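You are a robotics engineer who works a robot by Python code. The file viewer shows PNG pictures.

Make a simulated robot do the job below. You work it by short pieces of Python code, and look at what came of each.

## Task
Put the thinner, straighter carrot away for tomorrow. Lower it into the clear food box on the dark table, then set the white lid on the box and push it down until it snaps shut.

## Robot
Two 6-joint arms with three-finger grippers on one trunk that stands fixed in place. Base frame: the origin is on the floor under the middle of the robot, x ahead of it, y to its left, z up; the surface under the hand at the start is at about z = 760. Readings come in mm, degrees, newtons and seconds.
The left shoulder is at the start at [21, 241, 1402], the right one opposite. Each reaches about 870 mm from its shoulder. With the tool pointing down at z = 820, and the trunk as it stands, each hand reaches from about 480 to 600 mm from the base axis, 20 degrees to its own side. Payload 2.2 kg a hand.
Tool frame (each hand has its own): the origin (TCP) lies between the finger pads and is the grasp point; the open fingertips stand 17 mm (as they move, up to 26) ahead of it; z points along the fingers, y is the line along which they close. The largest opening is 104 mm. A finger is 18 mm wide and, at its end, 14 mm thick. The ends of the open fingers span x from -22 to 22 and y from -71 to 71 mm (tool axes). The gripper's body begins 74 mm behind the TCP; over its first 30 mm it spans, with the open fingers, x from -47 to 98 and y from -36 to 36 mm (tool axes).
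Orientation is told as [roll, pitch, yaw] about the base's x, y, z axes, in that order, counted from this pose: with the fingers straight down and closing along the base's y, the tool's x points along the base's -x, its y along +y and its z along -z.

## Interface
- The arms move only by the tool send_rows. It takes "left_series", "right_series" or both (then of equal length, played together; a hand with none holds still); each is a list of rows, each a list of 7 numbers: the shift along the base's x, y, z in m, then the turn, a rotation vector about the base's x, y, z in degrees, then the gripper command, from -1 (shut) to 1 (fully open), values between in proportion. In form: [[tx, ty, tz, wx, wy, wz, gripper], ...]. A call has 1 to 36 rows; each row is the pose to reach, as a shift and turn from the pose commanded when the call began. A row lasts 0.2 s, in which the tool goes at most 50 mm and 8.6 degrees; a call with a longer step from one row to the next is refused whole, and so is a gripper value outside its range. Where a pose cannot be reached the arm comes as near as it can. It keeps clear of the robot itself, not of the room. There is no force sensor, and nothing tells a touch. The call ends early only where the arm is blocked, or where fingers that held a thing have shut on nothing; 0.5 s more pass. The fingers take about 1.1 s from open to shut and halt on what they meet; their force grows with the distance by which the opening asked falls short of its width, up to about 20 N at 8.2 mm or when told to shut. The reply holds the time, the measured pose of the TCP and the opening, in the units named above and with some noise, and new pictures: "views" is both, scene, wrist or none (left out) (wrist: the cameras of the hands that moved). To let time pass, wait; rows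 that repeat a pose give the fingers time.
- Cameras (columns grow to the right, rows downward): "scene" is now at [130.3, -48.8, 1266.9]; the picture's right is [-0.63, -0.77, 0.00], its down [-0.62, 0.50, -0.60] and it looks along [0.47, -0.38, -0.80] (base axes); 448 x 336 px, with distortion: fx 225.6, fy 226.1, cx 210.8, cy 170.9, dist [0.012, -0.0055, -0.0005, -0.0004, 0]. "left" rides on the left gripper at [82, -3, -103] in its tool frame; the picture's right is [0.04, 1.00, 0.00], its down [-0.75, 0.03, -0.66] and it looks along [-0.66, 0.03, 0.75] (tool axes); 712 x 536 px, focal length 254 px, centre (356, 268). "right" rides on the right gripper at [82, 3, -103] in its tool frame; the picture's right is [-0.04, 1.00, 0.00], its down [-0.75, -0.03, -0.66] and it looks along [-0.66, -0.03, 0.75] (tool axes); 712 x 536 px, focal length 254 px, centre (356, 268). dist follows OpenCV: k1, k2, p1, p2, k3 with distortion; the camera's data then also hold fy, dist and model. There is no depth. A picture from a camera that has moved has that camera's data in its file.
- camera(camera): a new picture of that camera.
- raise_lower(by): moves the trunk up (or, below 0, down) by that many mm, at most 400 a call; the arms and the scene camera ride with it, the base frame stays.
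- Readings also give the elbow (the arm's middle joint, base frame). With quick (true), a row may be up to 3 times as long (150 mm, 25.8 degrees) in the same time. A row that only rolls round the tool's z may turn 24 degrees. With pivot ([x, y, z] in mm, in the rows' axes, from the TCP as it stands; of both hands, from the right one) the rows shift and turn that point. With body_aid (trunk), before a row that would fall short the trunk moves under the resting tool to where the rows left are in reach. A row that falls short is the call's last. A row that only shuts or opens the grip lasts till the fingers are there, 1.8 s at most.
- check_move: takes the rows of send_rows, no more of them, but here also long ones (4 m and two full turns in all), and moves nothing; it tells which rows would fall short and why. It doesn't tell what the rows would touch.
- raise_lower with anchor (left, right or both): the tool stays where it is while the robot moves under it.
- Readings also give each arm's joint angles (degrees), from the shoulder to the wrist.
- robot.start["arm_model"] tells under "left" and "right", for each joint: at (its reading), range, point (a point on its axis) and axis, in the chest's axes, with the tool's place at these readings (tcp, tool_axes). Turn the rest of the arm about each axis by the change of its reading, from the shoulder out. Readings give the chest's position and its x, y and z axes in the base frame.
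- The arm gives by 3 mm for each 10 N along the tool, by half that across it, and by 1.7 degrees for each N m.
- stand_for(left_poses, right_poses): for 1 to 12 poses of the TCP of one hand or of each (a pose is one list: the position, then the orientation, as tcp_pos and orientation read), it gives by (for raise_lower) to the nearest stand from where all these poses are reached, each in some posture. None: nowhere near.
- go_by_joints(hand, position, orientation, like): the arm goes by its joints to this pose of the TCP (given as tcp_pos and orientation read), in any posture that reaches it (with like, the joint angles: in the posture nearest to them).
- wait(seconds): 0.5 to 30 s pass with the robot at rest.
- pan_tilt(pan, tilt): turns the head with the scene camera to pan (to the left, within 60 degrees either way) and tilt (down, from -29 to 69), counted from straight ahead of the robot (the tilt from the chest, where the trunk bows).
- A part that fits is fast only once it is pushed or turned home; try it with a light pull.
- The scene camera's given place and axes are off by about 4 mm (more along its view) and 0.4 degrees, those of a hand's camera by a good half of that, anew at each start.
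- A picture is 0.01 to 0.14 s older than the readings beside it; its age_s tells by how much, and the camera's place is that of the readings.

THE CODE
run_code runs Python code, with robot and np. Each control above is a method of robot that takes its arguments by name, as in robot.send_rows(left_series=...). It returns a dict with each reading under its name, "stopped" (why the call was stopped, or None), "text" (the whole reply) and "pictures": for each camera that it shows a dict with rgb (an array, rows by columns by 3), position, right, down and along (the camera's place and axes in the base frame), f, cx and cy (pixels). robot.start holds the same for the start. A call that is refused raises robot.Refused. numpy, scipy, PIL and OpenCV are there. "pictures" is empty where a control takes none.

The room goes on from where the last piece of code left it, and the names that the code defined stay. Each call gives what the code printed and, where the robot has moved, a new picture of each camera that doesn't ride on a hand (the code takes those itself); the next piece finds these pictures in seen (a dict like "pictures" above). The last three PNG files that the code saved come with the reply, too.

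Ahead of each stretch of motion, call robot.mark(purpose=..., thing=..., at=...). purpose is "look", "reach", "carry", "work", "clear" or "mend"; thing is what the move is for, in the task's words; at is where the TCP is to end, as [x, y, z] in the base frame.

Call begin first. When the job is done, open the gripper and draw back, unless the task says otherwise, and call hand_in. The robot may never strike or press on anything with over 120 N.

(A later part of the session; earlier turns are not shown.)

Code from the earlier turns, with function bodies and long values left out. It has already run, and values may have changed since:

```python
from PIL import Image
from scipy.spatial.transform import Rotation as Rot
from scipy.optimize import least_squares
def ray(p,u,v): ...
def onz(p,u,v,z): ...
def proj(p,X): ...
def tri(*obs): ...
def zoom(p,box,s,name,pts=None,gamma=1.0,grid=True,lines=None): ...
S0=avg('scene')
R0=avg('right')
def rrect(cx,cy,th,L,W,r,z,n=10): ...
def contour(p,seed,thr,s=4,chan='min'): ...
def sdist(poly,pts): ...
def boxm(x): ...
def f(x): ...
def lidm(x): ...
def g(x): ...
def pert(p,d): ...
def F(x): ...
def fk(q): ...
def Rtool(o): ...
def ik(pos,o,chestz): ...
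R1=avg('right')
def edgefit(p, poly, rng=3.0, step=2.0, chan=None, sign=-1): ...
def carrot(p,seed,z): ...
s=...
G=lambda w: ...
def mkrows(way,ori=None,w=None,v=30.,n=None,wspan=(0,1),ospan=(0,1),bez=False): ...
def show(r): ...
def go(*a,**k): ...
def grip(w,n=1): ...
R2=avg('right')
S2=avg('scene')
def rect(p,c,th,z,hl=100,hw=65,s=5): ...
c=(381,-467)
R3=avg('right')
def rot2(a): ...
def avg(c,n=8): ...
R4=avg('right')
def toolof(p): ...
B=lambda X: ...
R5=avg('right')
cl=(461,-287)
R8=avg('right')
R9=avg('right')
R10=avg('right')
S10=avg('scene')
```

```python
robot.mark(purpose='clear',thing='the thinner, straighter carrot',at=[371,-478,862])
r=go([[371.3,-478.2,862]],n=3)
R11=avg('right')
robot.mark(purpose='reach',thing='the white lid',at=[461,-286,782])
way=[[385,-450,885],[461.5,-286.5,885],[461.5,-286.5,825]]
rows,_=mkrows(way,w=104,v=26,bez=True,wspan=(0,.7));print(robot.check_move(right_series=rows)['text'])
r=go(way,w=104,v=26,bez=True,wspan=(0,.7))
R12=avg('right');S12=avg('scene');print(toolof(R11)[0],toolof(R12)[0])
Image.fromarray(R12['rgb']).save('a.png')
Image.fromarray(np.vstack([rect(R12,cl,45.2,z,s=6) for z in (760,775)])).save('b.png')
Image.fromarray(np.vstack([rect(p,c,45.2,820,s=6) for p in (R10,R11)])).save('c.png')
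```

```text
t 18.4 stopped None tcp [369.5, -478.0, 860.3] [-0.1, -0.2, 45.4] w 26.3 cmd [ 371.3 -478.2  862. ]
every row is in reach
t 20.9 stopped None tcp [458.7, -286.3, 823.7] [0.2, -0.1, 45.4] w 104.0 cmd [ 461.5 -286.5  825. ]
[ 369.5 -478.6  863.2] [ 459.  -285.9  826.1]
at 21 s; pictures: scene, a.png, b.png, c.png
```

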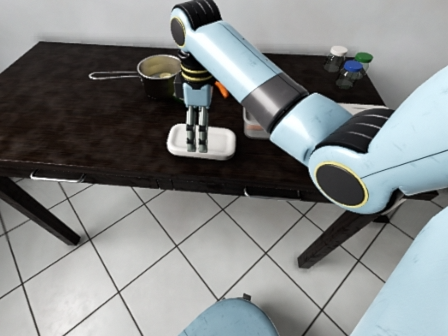

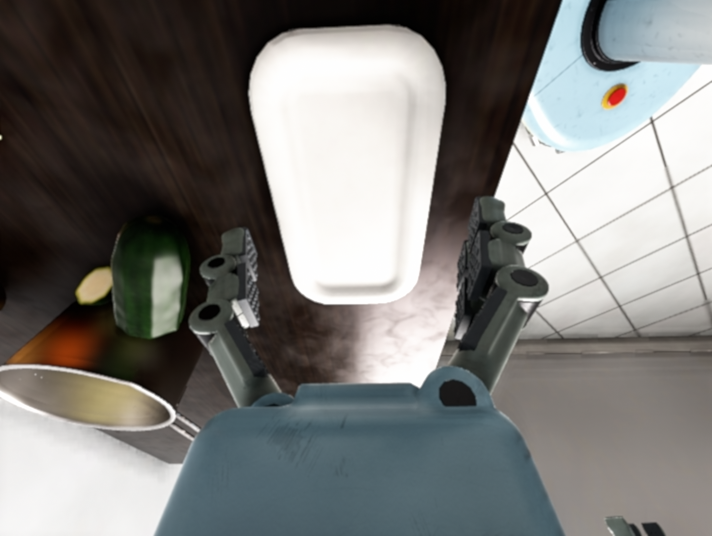

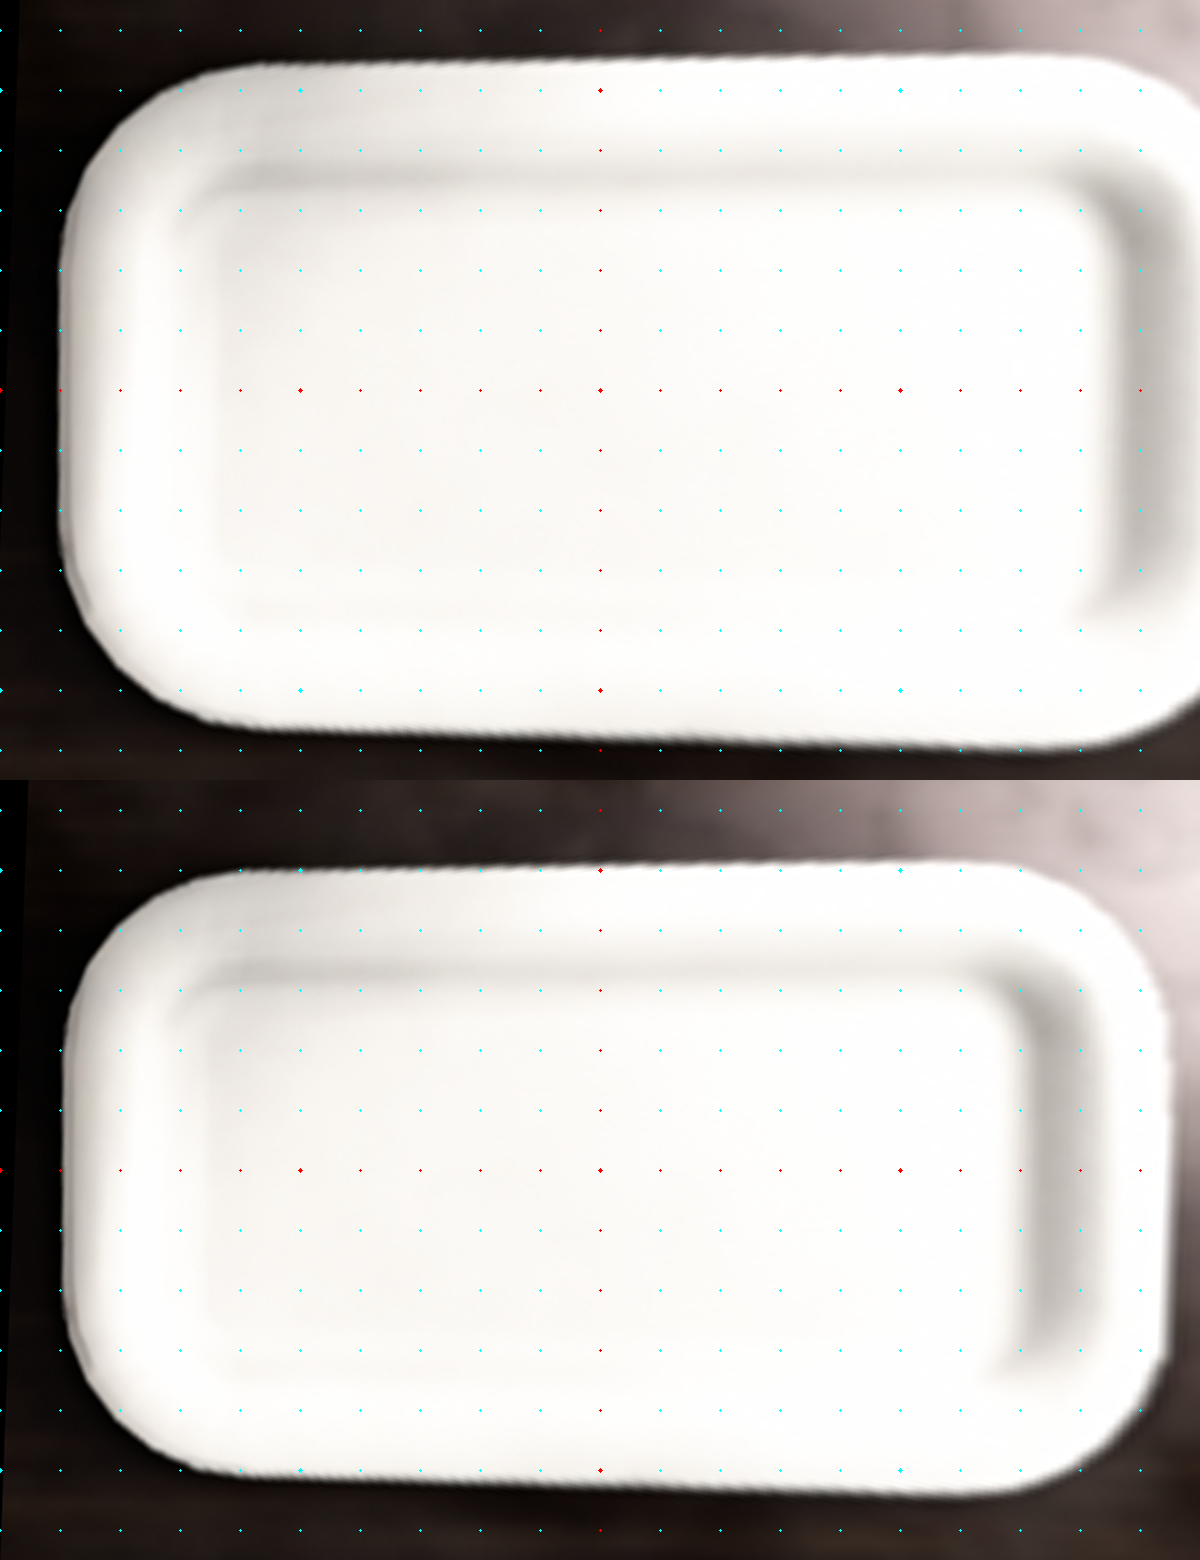

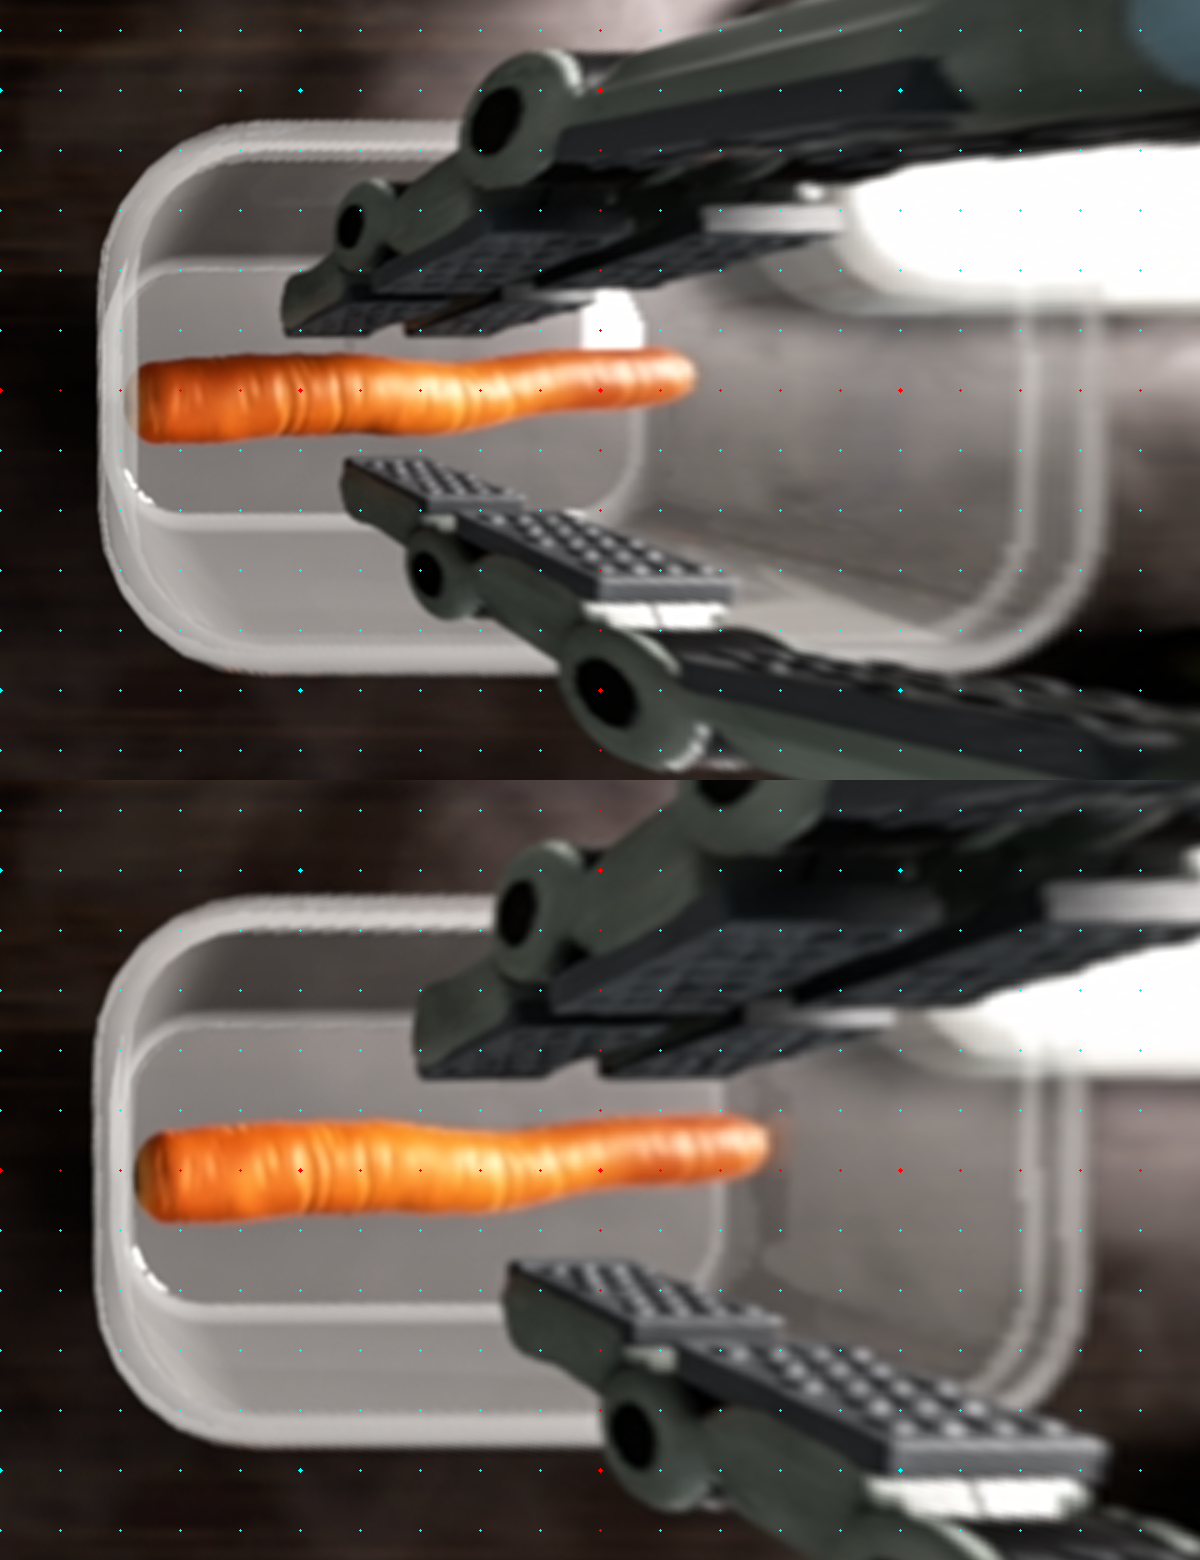

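```python
zoom(R12,(226,10,476,320),4,'a.png',gamma=2.5)
def tile(p,box,s,g=1):
    zoom(p,box,s,'/tmp/t.png',gamma=g);return np.array(Image.open('/tmp/t.png'))
Image.fromarray(np.vstack([tile(S2,(155,112,250,170),12,.7),tile(S12,(155,112,250,170),12,.7)])).save('b.png')
Image.fromarray(np.hstack([tile(R3,(612,220,712,390),6,.8),tile(R5,(370,280,510,450),6,.8)])).save('c.png')
zoom(R12,(226,10,476,320),4,'a.png',gamma=2.5)
```

```text
at 21 s; pictures: t.png, c.png, a.png
```

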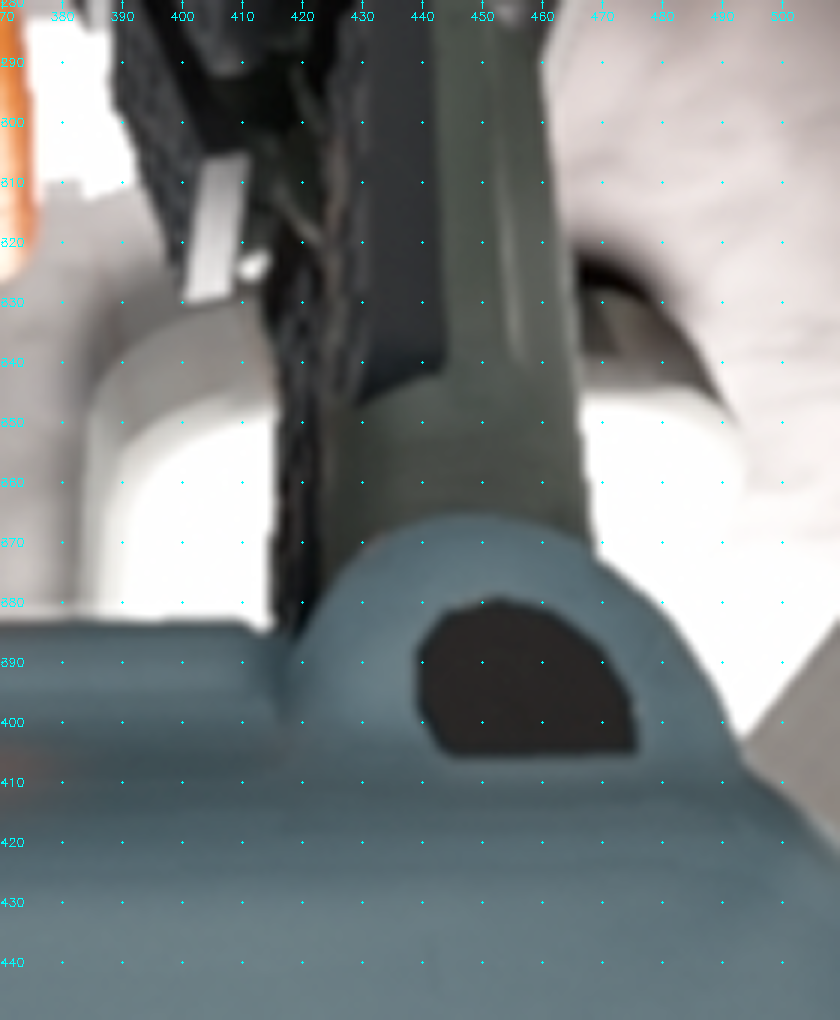

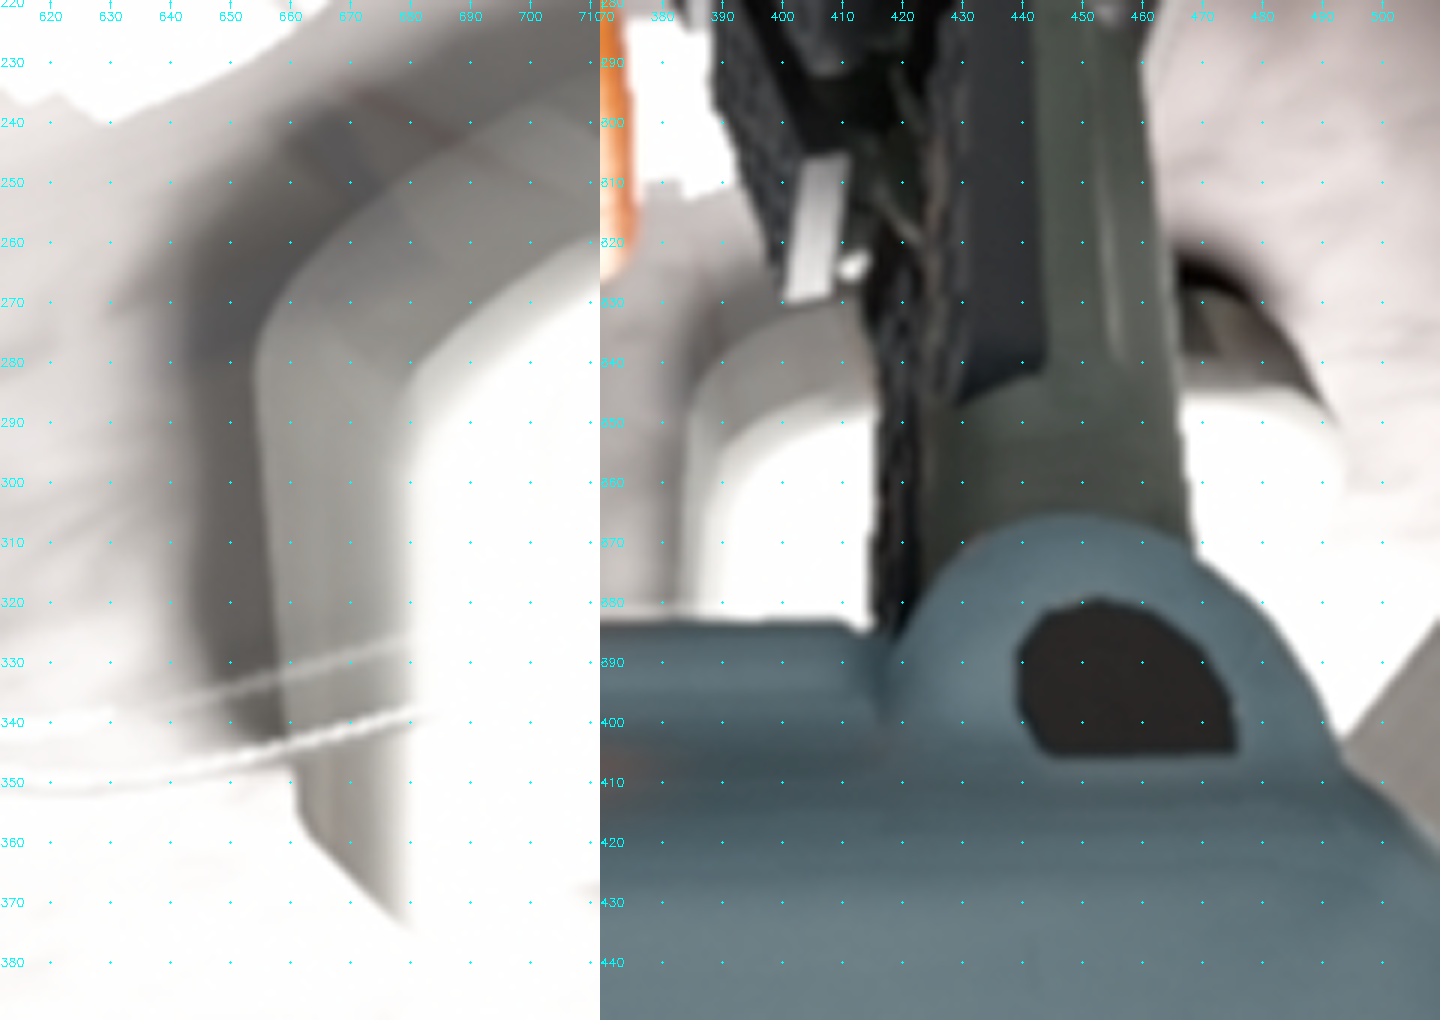

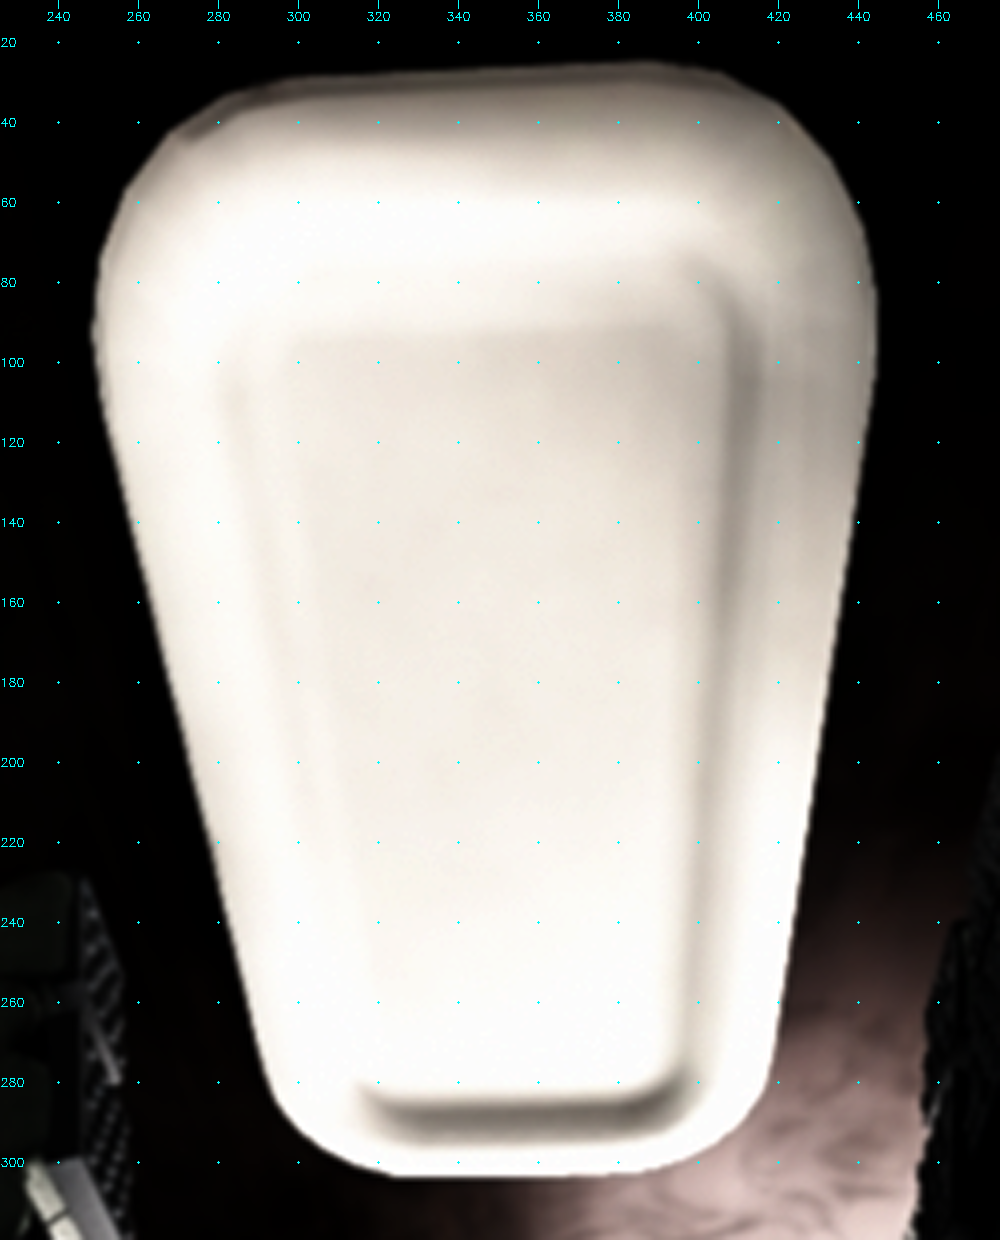

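```python
def lid3(x):
    cx,cy,z0,yaw,pit,rol,L,W,r,h=x[:10]
    P_=np.vstack([rrect(0,0,0,L,W,r,0),rrect(0,0,0,L,W,r,h-4),rrect(0,0,0,L-3,W-3,r-1.5,h-1.2),rrect(0,0,0,L-9,W-9,r-4.5,h)])
    return Rot.from_euler('xyz',[rol,pit,yaw],degrees=True).apply(P_)+[cx,cy,z0]
k12=contour(R12,(350,180),90);e12=edgefit(R12,k12,3)
e0=edgefit(R0,contour(R0,(460,150),150),3);e0=e0[~((e0[:,0]>468)&(e0[:,1]>188))&~((e0[:,0]<452)&(e0[:,1]<140))]
e1=edgefit(R1,contour(R1,(470,150),215),3);e1=e1[(e1[:,1]<215)&~((e1[:,0]<480)&(e1[:,1]<165))&(e1[:,0]<553)]
b1=np.array([[430,134],[440,124],[450,114.5],[460,106.5]])
b2=np.array([[573,215],[577,240],[582,260],[587,280],[592,296],[580,194],[690,140]])
b3=np.array([[654.3,280],[656,300],[657.7,320],[659.3,340],[661,355],[663,260],[680,247.5],[700,236.5]])
b5=np.array([[384.5,350],[383,370],[388,341],[398,333.5],[470,327.5],[480,331.5],[487,341]])
obs=[(R12,e12,.5),(R0,e0,.3),(R1,e1,.3),(R1,b1,1),(R2,b2,1),(R3,b3,1),(R5,b5,1)]
def F(x,tw):
    M=lid3(x);return np.concatenate([w*(sdist(proj(p,M),e)-(x[10] if w<1 else 0)) for p,e,w in obs]+[[x[4]*tw,x[5]*tw,x[10]*2]])
for tw in (100,.1):
    s=least_squares(F,[461,-287,762,45.2,0,0,172,99,28,16,0],args=(tw,),loss='soft_l1',f_scale=.4);print(s.x,s.cost)
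    print([np.round(np.std(sdist(proj(p,lid3(s.x)),e)),2) for p,e,w in obs],[np.round(np.mean(sdist(proj(p,lid3(s.x)),e)),2) for p,e,w in obs])
xl=s.x;M=lid3(xl)
zoom(R12,(226,10,476,320),4,'a.png',gamma=1,lines=[proj(R12,M[:40]),proj(R12,M[80:120])],pts=e12)
Image.open('b.png').save('d.png')
```

```text
code7:19: RuntimeWarning: invalid value encountered in divide
  w=np.clip(dv-.7*dv[i],0,None)*(abs(ts-ts[i])<1.2);out.append(c+n*(w@ts)/w.sum())
Traceback (most recent call last):
  File "code22", line 17, in <module>
    s=least_squares(F,[461,-287,762,45.2,0,0,172,99,28,16,0],args=(tw,),loss='soft_l1',f_scale=.4);print(s.x,s.cost)
ValueError: Residuals are not finite in the initial point.
at 21 s; pictures: none, as the robot has not moved
```

```python
obs=[(p,e[np.isfinite(e).all(1)],w) for p,e,w in obs];e12=obs[0][1]
for tw in (100,.1):
    s=least_squares(F,[461,-287,762,45.2,0,0,172,99,28,16,0],args=(tw,),loss='soft_l1',f_scale=.4);print(s.x,s.cost)
    print(np.array([np.std(sdist(proj(p,lid3(s.x)),e)) for p,e,w in obs]),np.array([np.mean(sdist(proj(p,lid3(s.x)),e)) for p,e,w in obs]))
xl=s.x;M=lid3(xl)
zoom(R12,(226,10,476,320),4,'a.png',gamma=1,lines=[proj(R12,M[:40]),proj(R12,M[80:120])],pts=e12)
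Image.open('b.png').save('d.png')
```

```text
[ 476.9 -264.1  749.1   47.3   -0.     0.   227.1   77.9   33.5   84.4
    7.1] 822.0324375986644
[12.7  6.9 10.   1.2  4.1  6.8  4.4] [ 9.8  2.6  0.4  0.9  5.6 -4.9  6.4]
[ 466.8 -280.4  781.1   52.9  -32.8  -14.   165.2   88.    25.8   56.1
    0. ] 356.4137800353108
[ 2.3  8.4 13.1  1.1  7.9 15.4  3.5] [ 0.3 -3.7 -8.7  5.9  6.7 -0.8  2.8]
at 21 s; pictures: a.png, d.png
```

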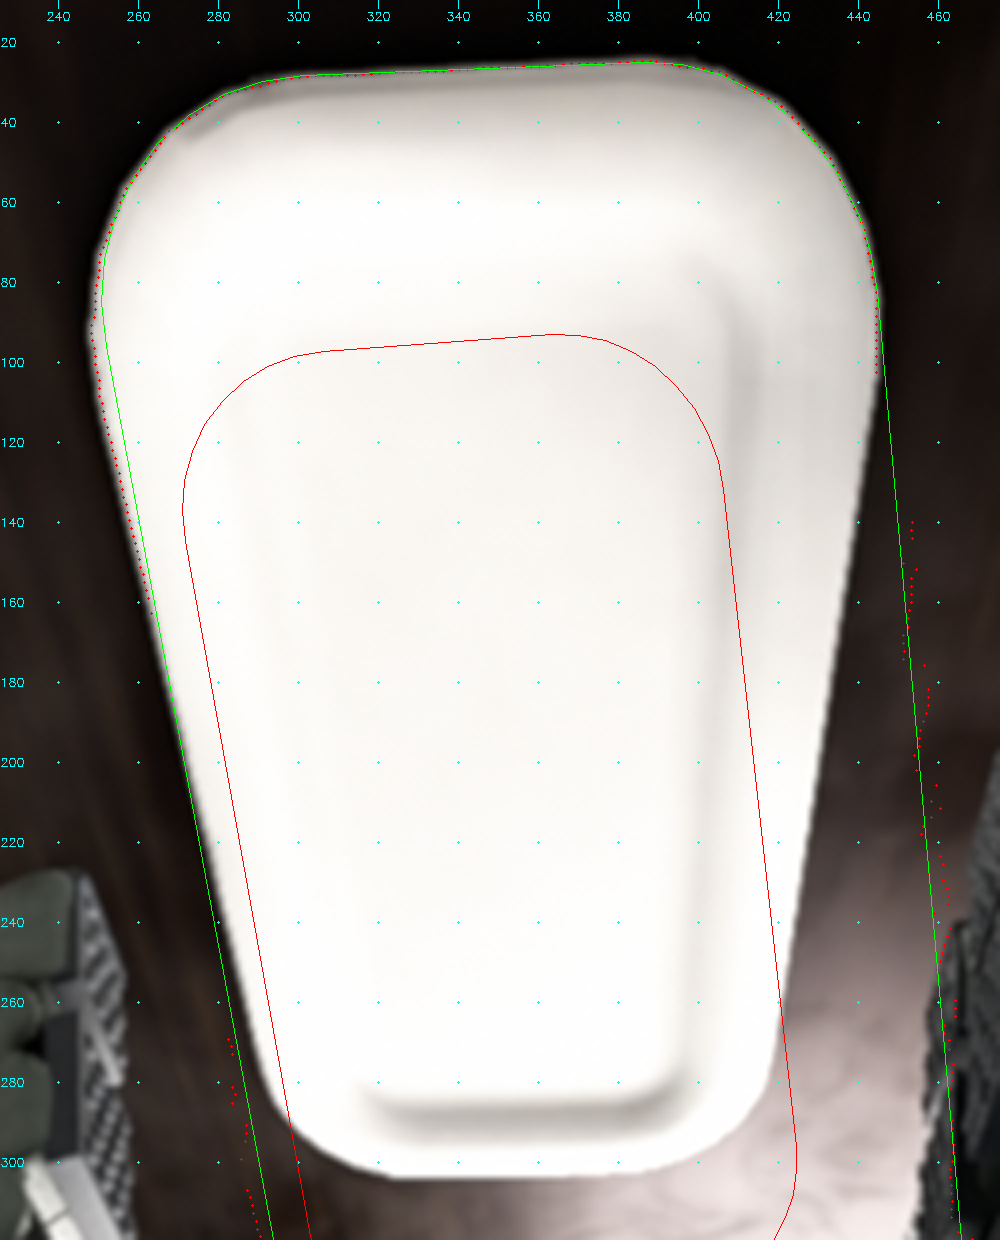

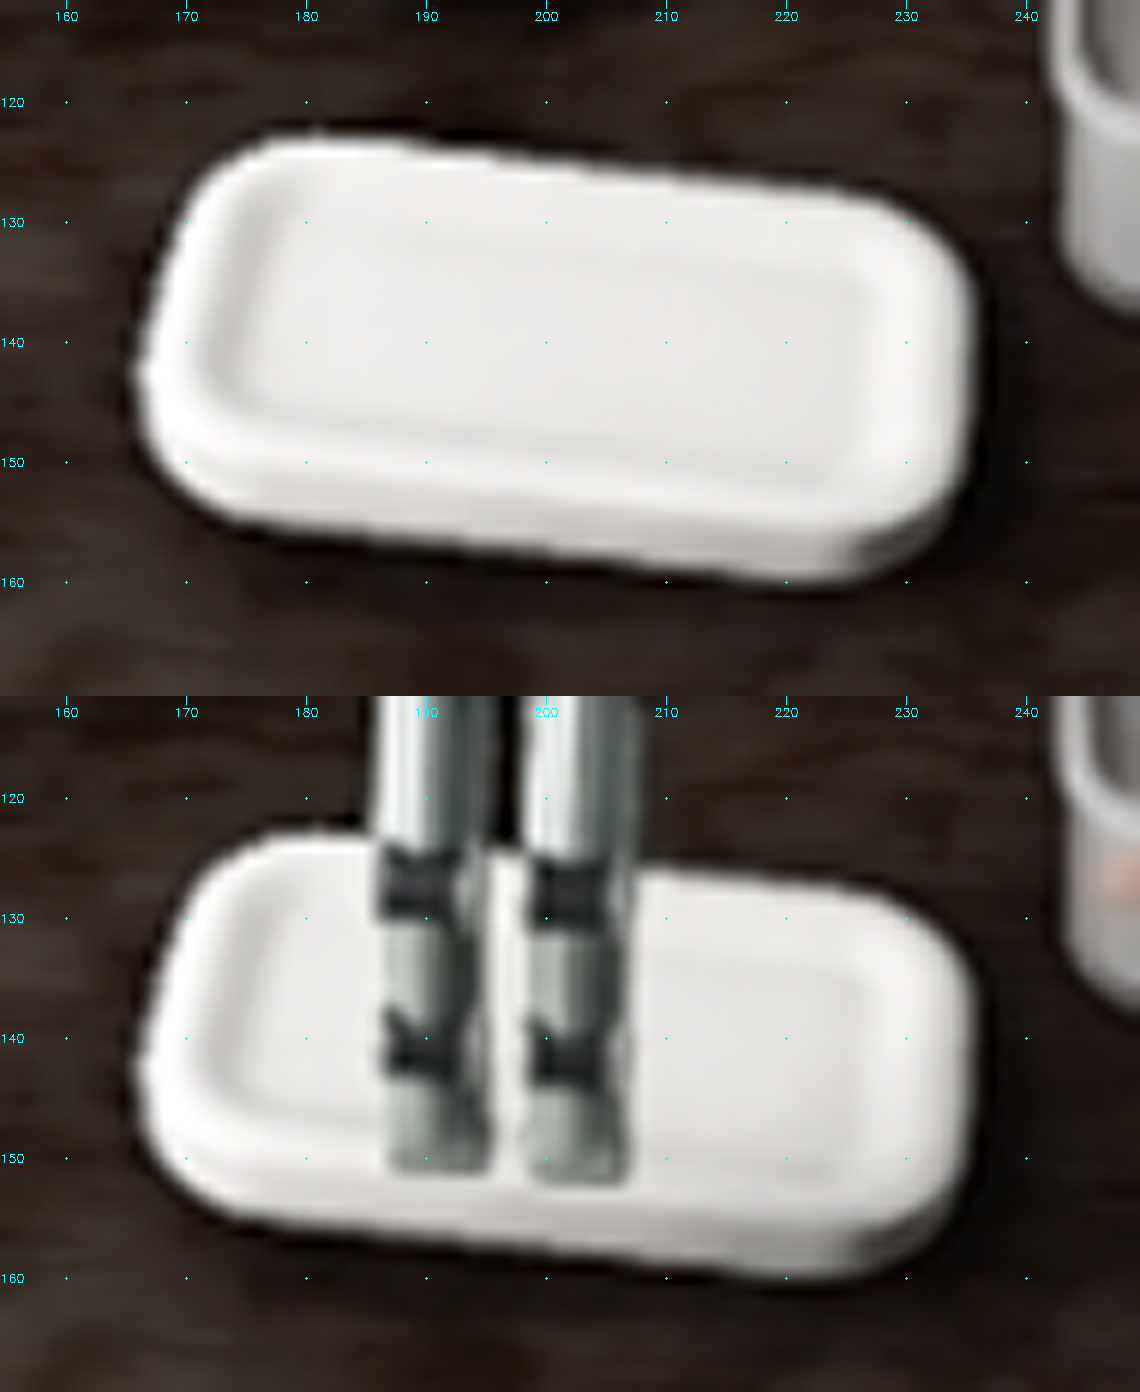

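```python
k12=np.array([[300,28.5],[388,25],[406,27.5],[420,35],[433,48],[441,65],[444.5,85],[444.5,102],[419,275],[416,287],[408,295],[396,300.5],[382,303],[325,304],[310,301],[300,294],[293,284],[290,273],[251,113],[248.5,93],[250,73],[257,56],[267,43],[281,33]],float)
fin=lambda e:e[np.isfinite(e).all(1)]
e12=fin(edgefit(R12,k12,3));obs[0]=(R12,e12,.5)
np.set_printoptions(precision=2,suppress=True)
for tw in (100,.1):
    s=least_squares(F,[461,-287,762,45.2,0,0,172,99,28,16,0],args=(tw,),loss='soft_l1',f_scale=.4);print(s.x,s.cost)
    print(np.array([np.std(sdist(proj(p,lid3(s.x)),e)) for p,e,w in obs]),np.array([np.mean(sdist(proj(p,lid3(s.x)),e)) for p,e,w in obs]))
xl=s.x;M=lid3(xl)
zoom(R12,(226,10,476,320),4,'a.png',gamma=1,lines=[proj(R12,M[:40]),proj(R12,M[80:120])],pts=e12)
zoom(R3,(612,220,712,420),5,'b.png',gamma=1,lines=[proj(R3,M[:40]),proj(R3,M[80:120])])
```

```text
[ 457.41 -290.81  762.84   45.19   -0.     -0.    165.79   91.32   28.28
   26.82    2.8 ] 45.13506567016241
[0.63 1.1  0.76 0.23 2.06 1.93 0.95] [ 2.88  2.47  2.84  1.87  1.53 -1.31  3.15]
[ 457.93 -290.54  768.59   45.24   -3.99   -1.68  167.68   97.42   29.69
   17.81    0.19] 22.058743365851054
[0.32 0.97 0.55 0.47 1.61 0.75 1.45] [ 0.14  0.48  0.44  1.55  0.63 -0.64  1.67]
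at 21 s; pictures: a.png, b.png
```

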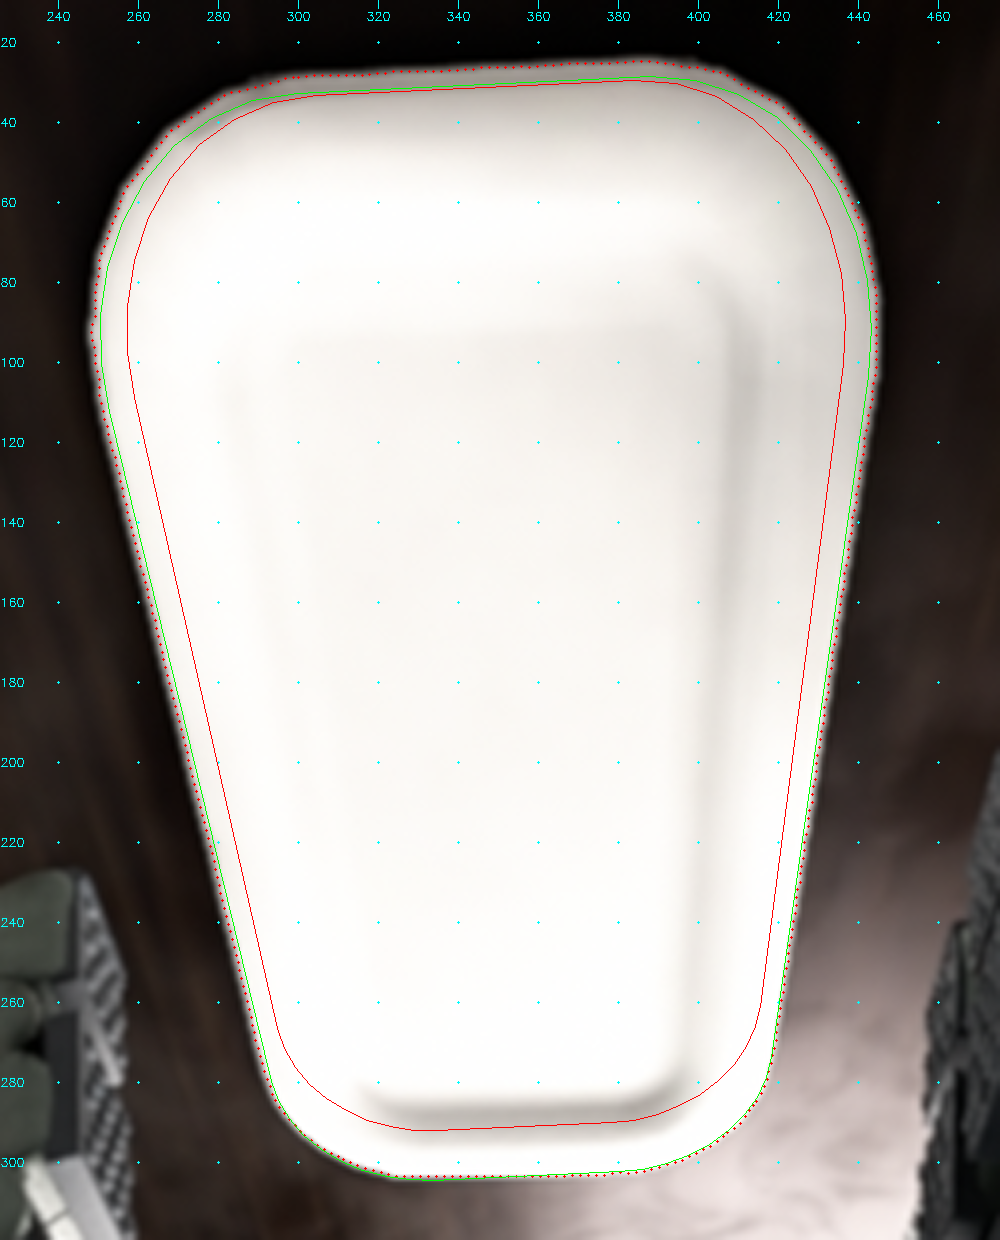

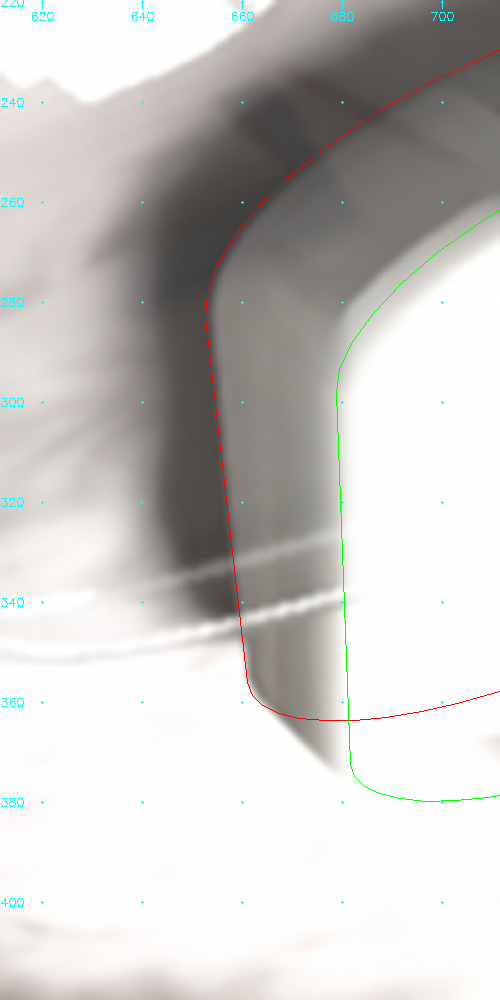

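```python
# calibrate the scene camera on the box and on points triangulated by the hand camera
BX=np.vstack([rrect(381.2,-467,45.2,165,91.5,26,820),rrect(381.2,-467,45.2,165,91.5,26,817),rrect(381.2,-467,45.2,147,73.5,18,763),rrect(381.2,-467,45.2,141,67.5,15,760)])
def edge1(p,poly,rng=2.5):
    q=dict(p);q['rgb']=255*(p['rgb']/255.)**(1/2.2);return fin(edgefit(q,poly,rng,step=1.5))
kb0=edge1(S0,contour(S0,(260,140),60));kb0=kb0[~((kb0[:,0]>246)&(kb0[:,0]<292)&(kb0[:,1]<131))]
kb2=edge1(S2,np.array([[242.3,107],[245,102.5],[252,100.6],[297,103.2],[303,106],[305.5,110],[308.5,121],[306,125],[297,138],[291,140.3],[251,137.6],[245,135.5],[243,131]],float));kb2=kb2[~((kb2[:,0]>270)&(kb2[:,0]<298)&(kb2[:,1]<106))&~((kb2[:,0]>297)&(kb2[:,1]>125))]
kb0=edge1(S0,np.array([[238,132],[240,127.5],[246,125.8],[287,128.8],[292,131],[294.6,135],[297,146],[295,150],[288,159],[283,162],[246,159.4],[241,157.5],[239.2,154]],float));kb0=kb0[~((kb0[:,0]>268)&(kb0[:,0]<290)&(kb0[:,1]<133))&~((kb0[:,0]>288)&(kb0[:,1]>150))]
Xt=np.array([519.9,-559.7,771.5]);Xc=tri((R0,344,220),(R1,344,250),(R4,243,305),(R5,224,358))[0];print(Xc)
def Fc(d):
    a,b=pert(S0,d),pert(S2,d)
    return np.concatenate([.5*(sdist(proj(a,BX),kb0)-d[6]),.5*(sdist(proj(b,BX),kb2)-d[6]),(proj(b,[Xt,Xc])-[[256,92.7],[225.3,97]]).ravel(),(proj(a,[Xt,Xc])-[[250.5,115],[223.5,120]]).ravel(),d[:3]/8,d[3:6]/1])
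sc=least_squares(Fc,np.zeros(7),loss='soft_l1');dS=sc.x;print(dS,sc.fun[-14:-6],np.std(sc.fun[:-14])*2)
S0c,S2c=pert(S0,dS),pert(S2,dS)
kl0=edge1(S0,contour(S0,(200,162),70));kl2=edge1(S2,contour(S2,(200,140),70))
def lid3(x):
    cx,cy,z0,yaw,pit,rol,L,W,r,h=x[:10];fl=x[11] if len(x)>11 else 0
    P_=np.vstack([rrect(0,0,0,L+fl,W+fl,r+fl/2,0),rrect(0,0,0,L,W,r,h-4),rrect(0,0,0,L-3,W-3,r-1.5,h-1.2),rrect(0,0,0,L-9,W-9,r-4.5,h)])
    return Rot.from_euler('xyz',[rol,pit,yaw],degrees=True).apply(P_)+[cx,cy,z0]
obs2=[(p,e[:-1] if p is R2 else e,w) for p,e,w in obs]+[(S0c,kl0,.3),(S2c,kl2,.3)]
def F2(x):
    M=lid3(x);D=x[13:].reshape(-1,6)
    return np.concatenate([2*w*(sdist(proj(pert(p,D[i]),M),e)-(x[12] if i>6 else x[10] if w<1 else 0)) for i,(p,e,w) in enumerate(obs2)]+[[x[10]*2,x[11]/2,x[12]],(D/[1,1,1,.15,.15,.15]).ravel()])
s=least_squares(F2,np.r_[xl,0,0,np.zeros(6*len(obs2))],loss='soft_l1');xl2=s.x[:13];print(xl2,s.cost);print(np.sqrt(np.diag(np.linalg.inv(s.jac.T@s.jac)))[:13]);print(s.x[13:].reshape(-1,6))
M=lid3(xl2);xf=xl2.copy();xf[2]=760;xf[4:6]=0;Mf=lid3(xf)
zoom(S2,(150,105,255,175),12,'a.png',gamma=.5,lines=[proj(S2c,M[:40]),proj(S2c,M[80:120]),proj(S2c,Mf[:40])])
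zoom(R2,(550,130,712,330),6,'b.png',gamma=.8)
```

```text
[ 563.88 -472.38  768.85]
[-1.48 10.26  3.96 -0.74 -0.28 -1.03 -0.7 ] [-0.16 -1.28  0.67 -0.69  0.83 -0.46  0.68 -0.67] 0.37652092412937677
[ 458.28 -289.79  766.04   45.06   -3.7    -0.07  169.35   98.3    30.14
   19.49   -0.08   -1.47   -0.19] 31.718236162702603
[0.7  0.79 1.27 0.12 0.25 0.41 1.16 0.81 0.35 1.41 0.32 0.99 0.2 ]
[[-0.4   0.36  0.01 -0.01 -0.01 -0.02]
 [-0.03 -0.54 -0.23 -0.12  0.02 -0.03]
 [-0.06 -0.28  0.08 -0.03  0.01 -0.02]
 [ 0.23  1.04  0.29  0.13 -0.04  0.03]
 [ 1.24  0.13  0.16  0.   -0.04 -0.09]
 [ 0.09 -0.8  -1.97 -0.13 -0.01  0.02]
 [-0.4   0.78  0.47  0.12  0.03  0.06]
 [-0.22 -0.13 -0.07 -0.01  0.05 -0.05]
 [-0.05 -0.32  0.23 -0.07 -0.03 -0.05]]
at 21 s; pictures: a.png, b.png
```

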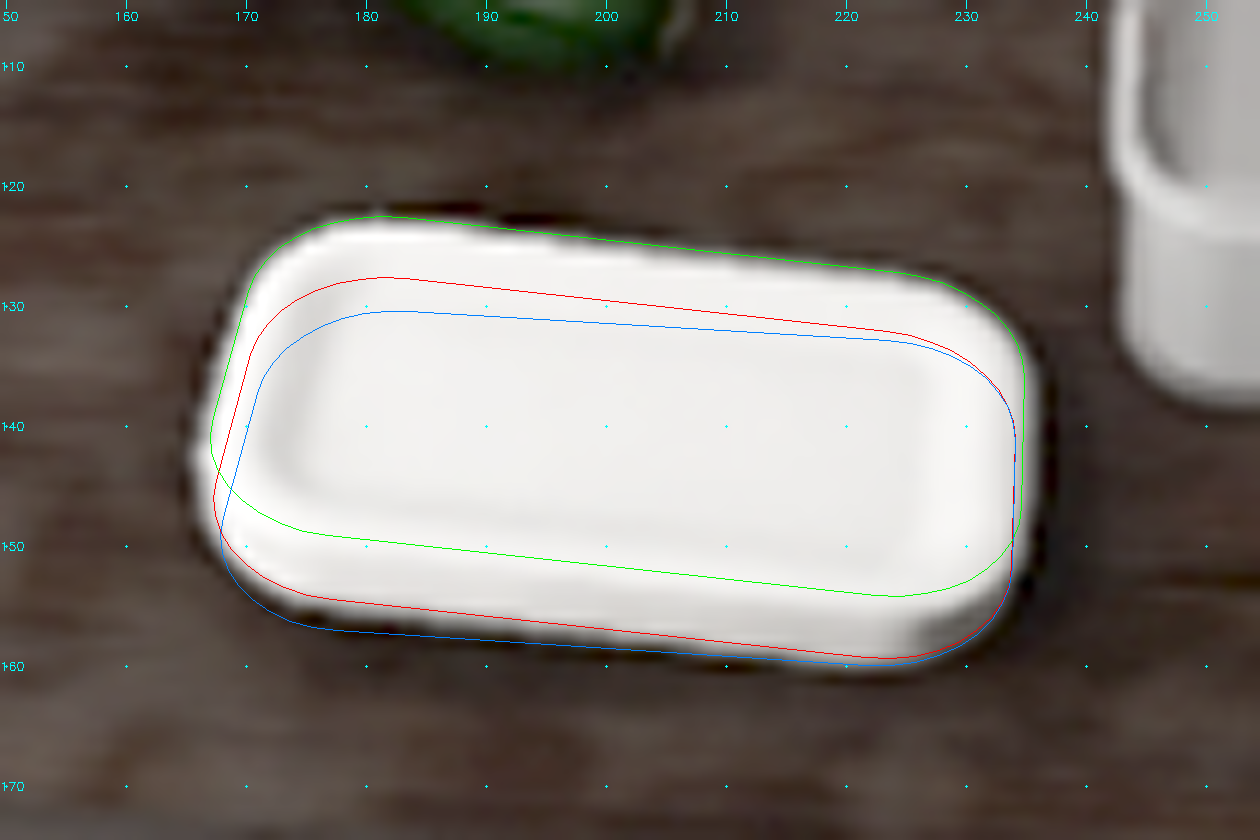

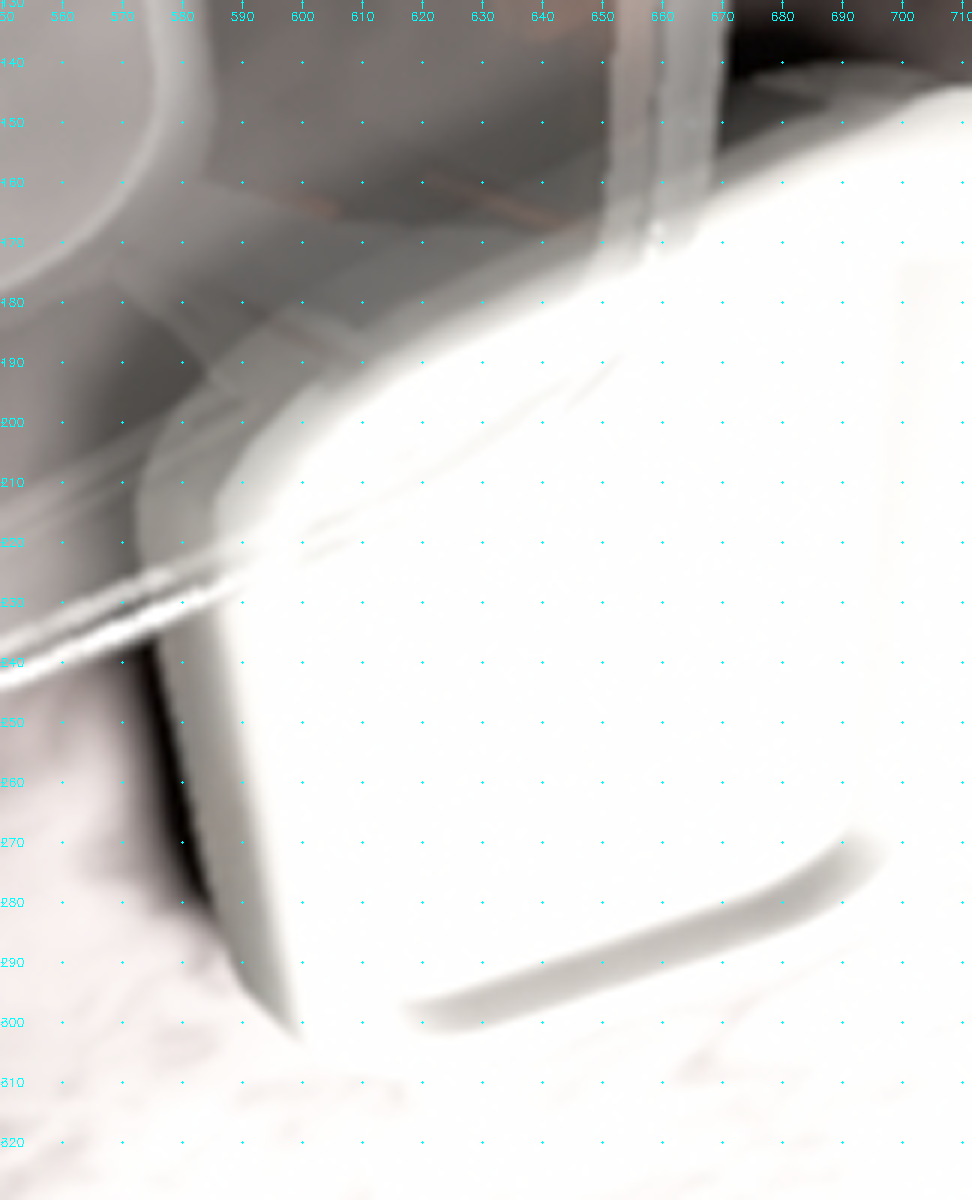

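```python
robot.mark(purpose='reach',thing='the white lid',at=[459,-292,785])
r=go([[459.2,-291.7,812],[459.2,-291.7,785.3]],[0,-3.7,45.0],n=5,ospan=(0,.6))
R13=avg('right');print(toolof(R13)[0])
zoom(R13,(156,0,556,400),3,'a.png',lines=[proj(R13,M[40:80])])
```

```text
t 22.3 stopped None tcp [457.4, -292.2, 784.9] [-0.3, -3.7, 45.1] w 104.0 cmd [ 459.2 -291.7  785.3]
[ 456.54 -292.12  786.23]
at 22 s; pictures: scene, a.png
```

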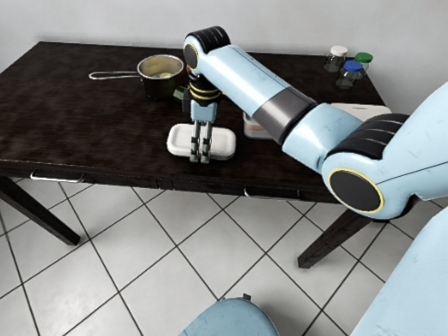

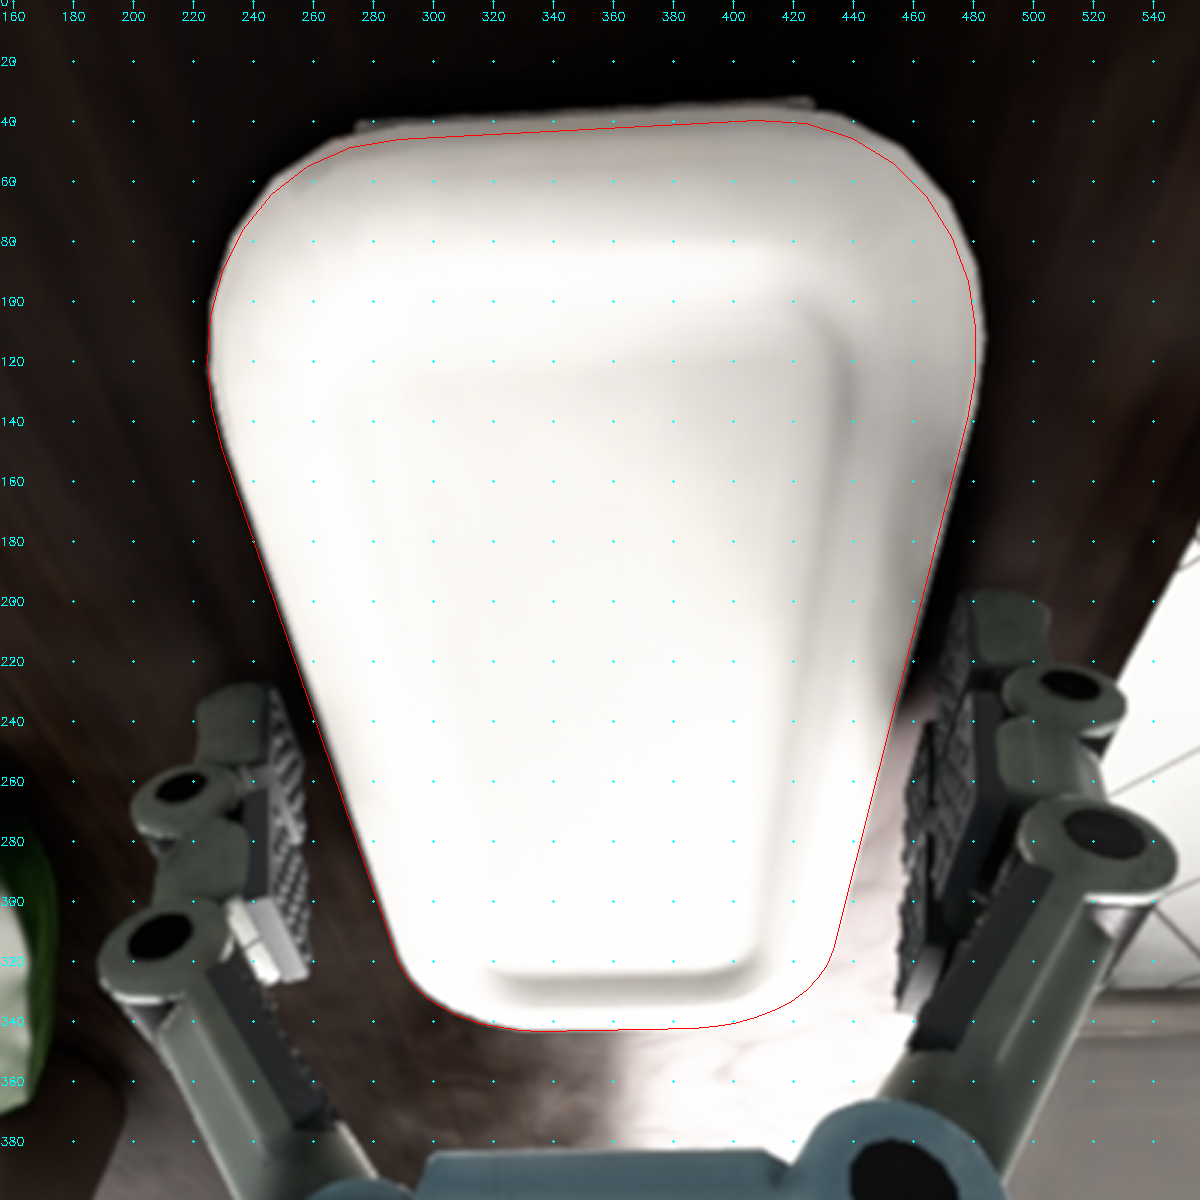

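```python
r=grip(84)
R14=avg('right')
zoom(R14,(156,0,556,400),3,'a.png',lines=[proj(R14,M[40:80])])
```

```text
t 23.5 stopped None tcp [457.9, -292.2, 785.2] [-0.1, -3.4, 45.1] w 94.2 cmd [ 459.2 -291.7  785.3]
at 24 s; pictures: scene, a.png
```

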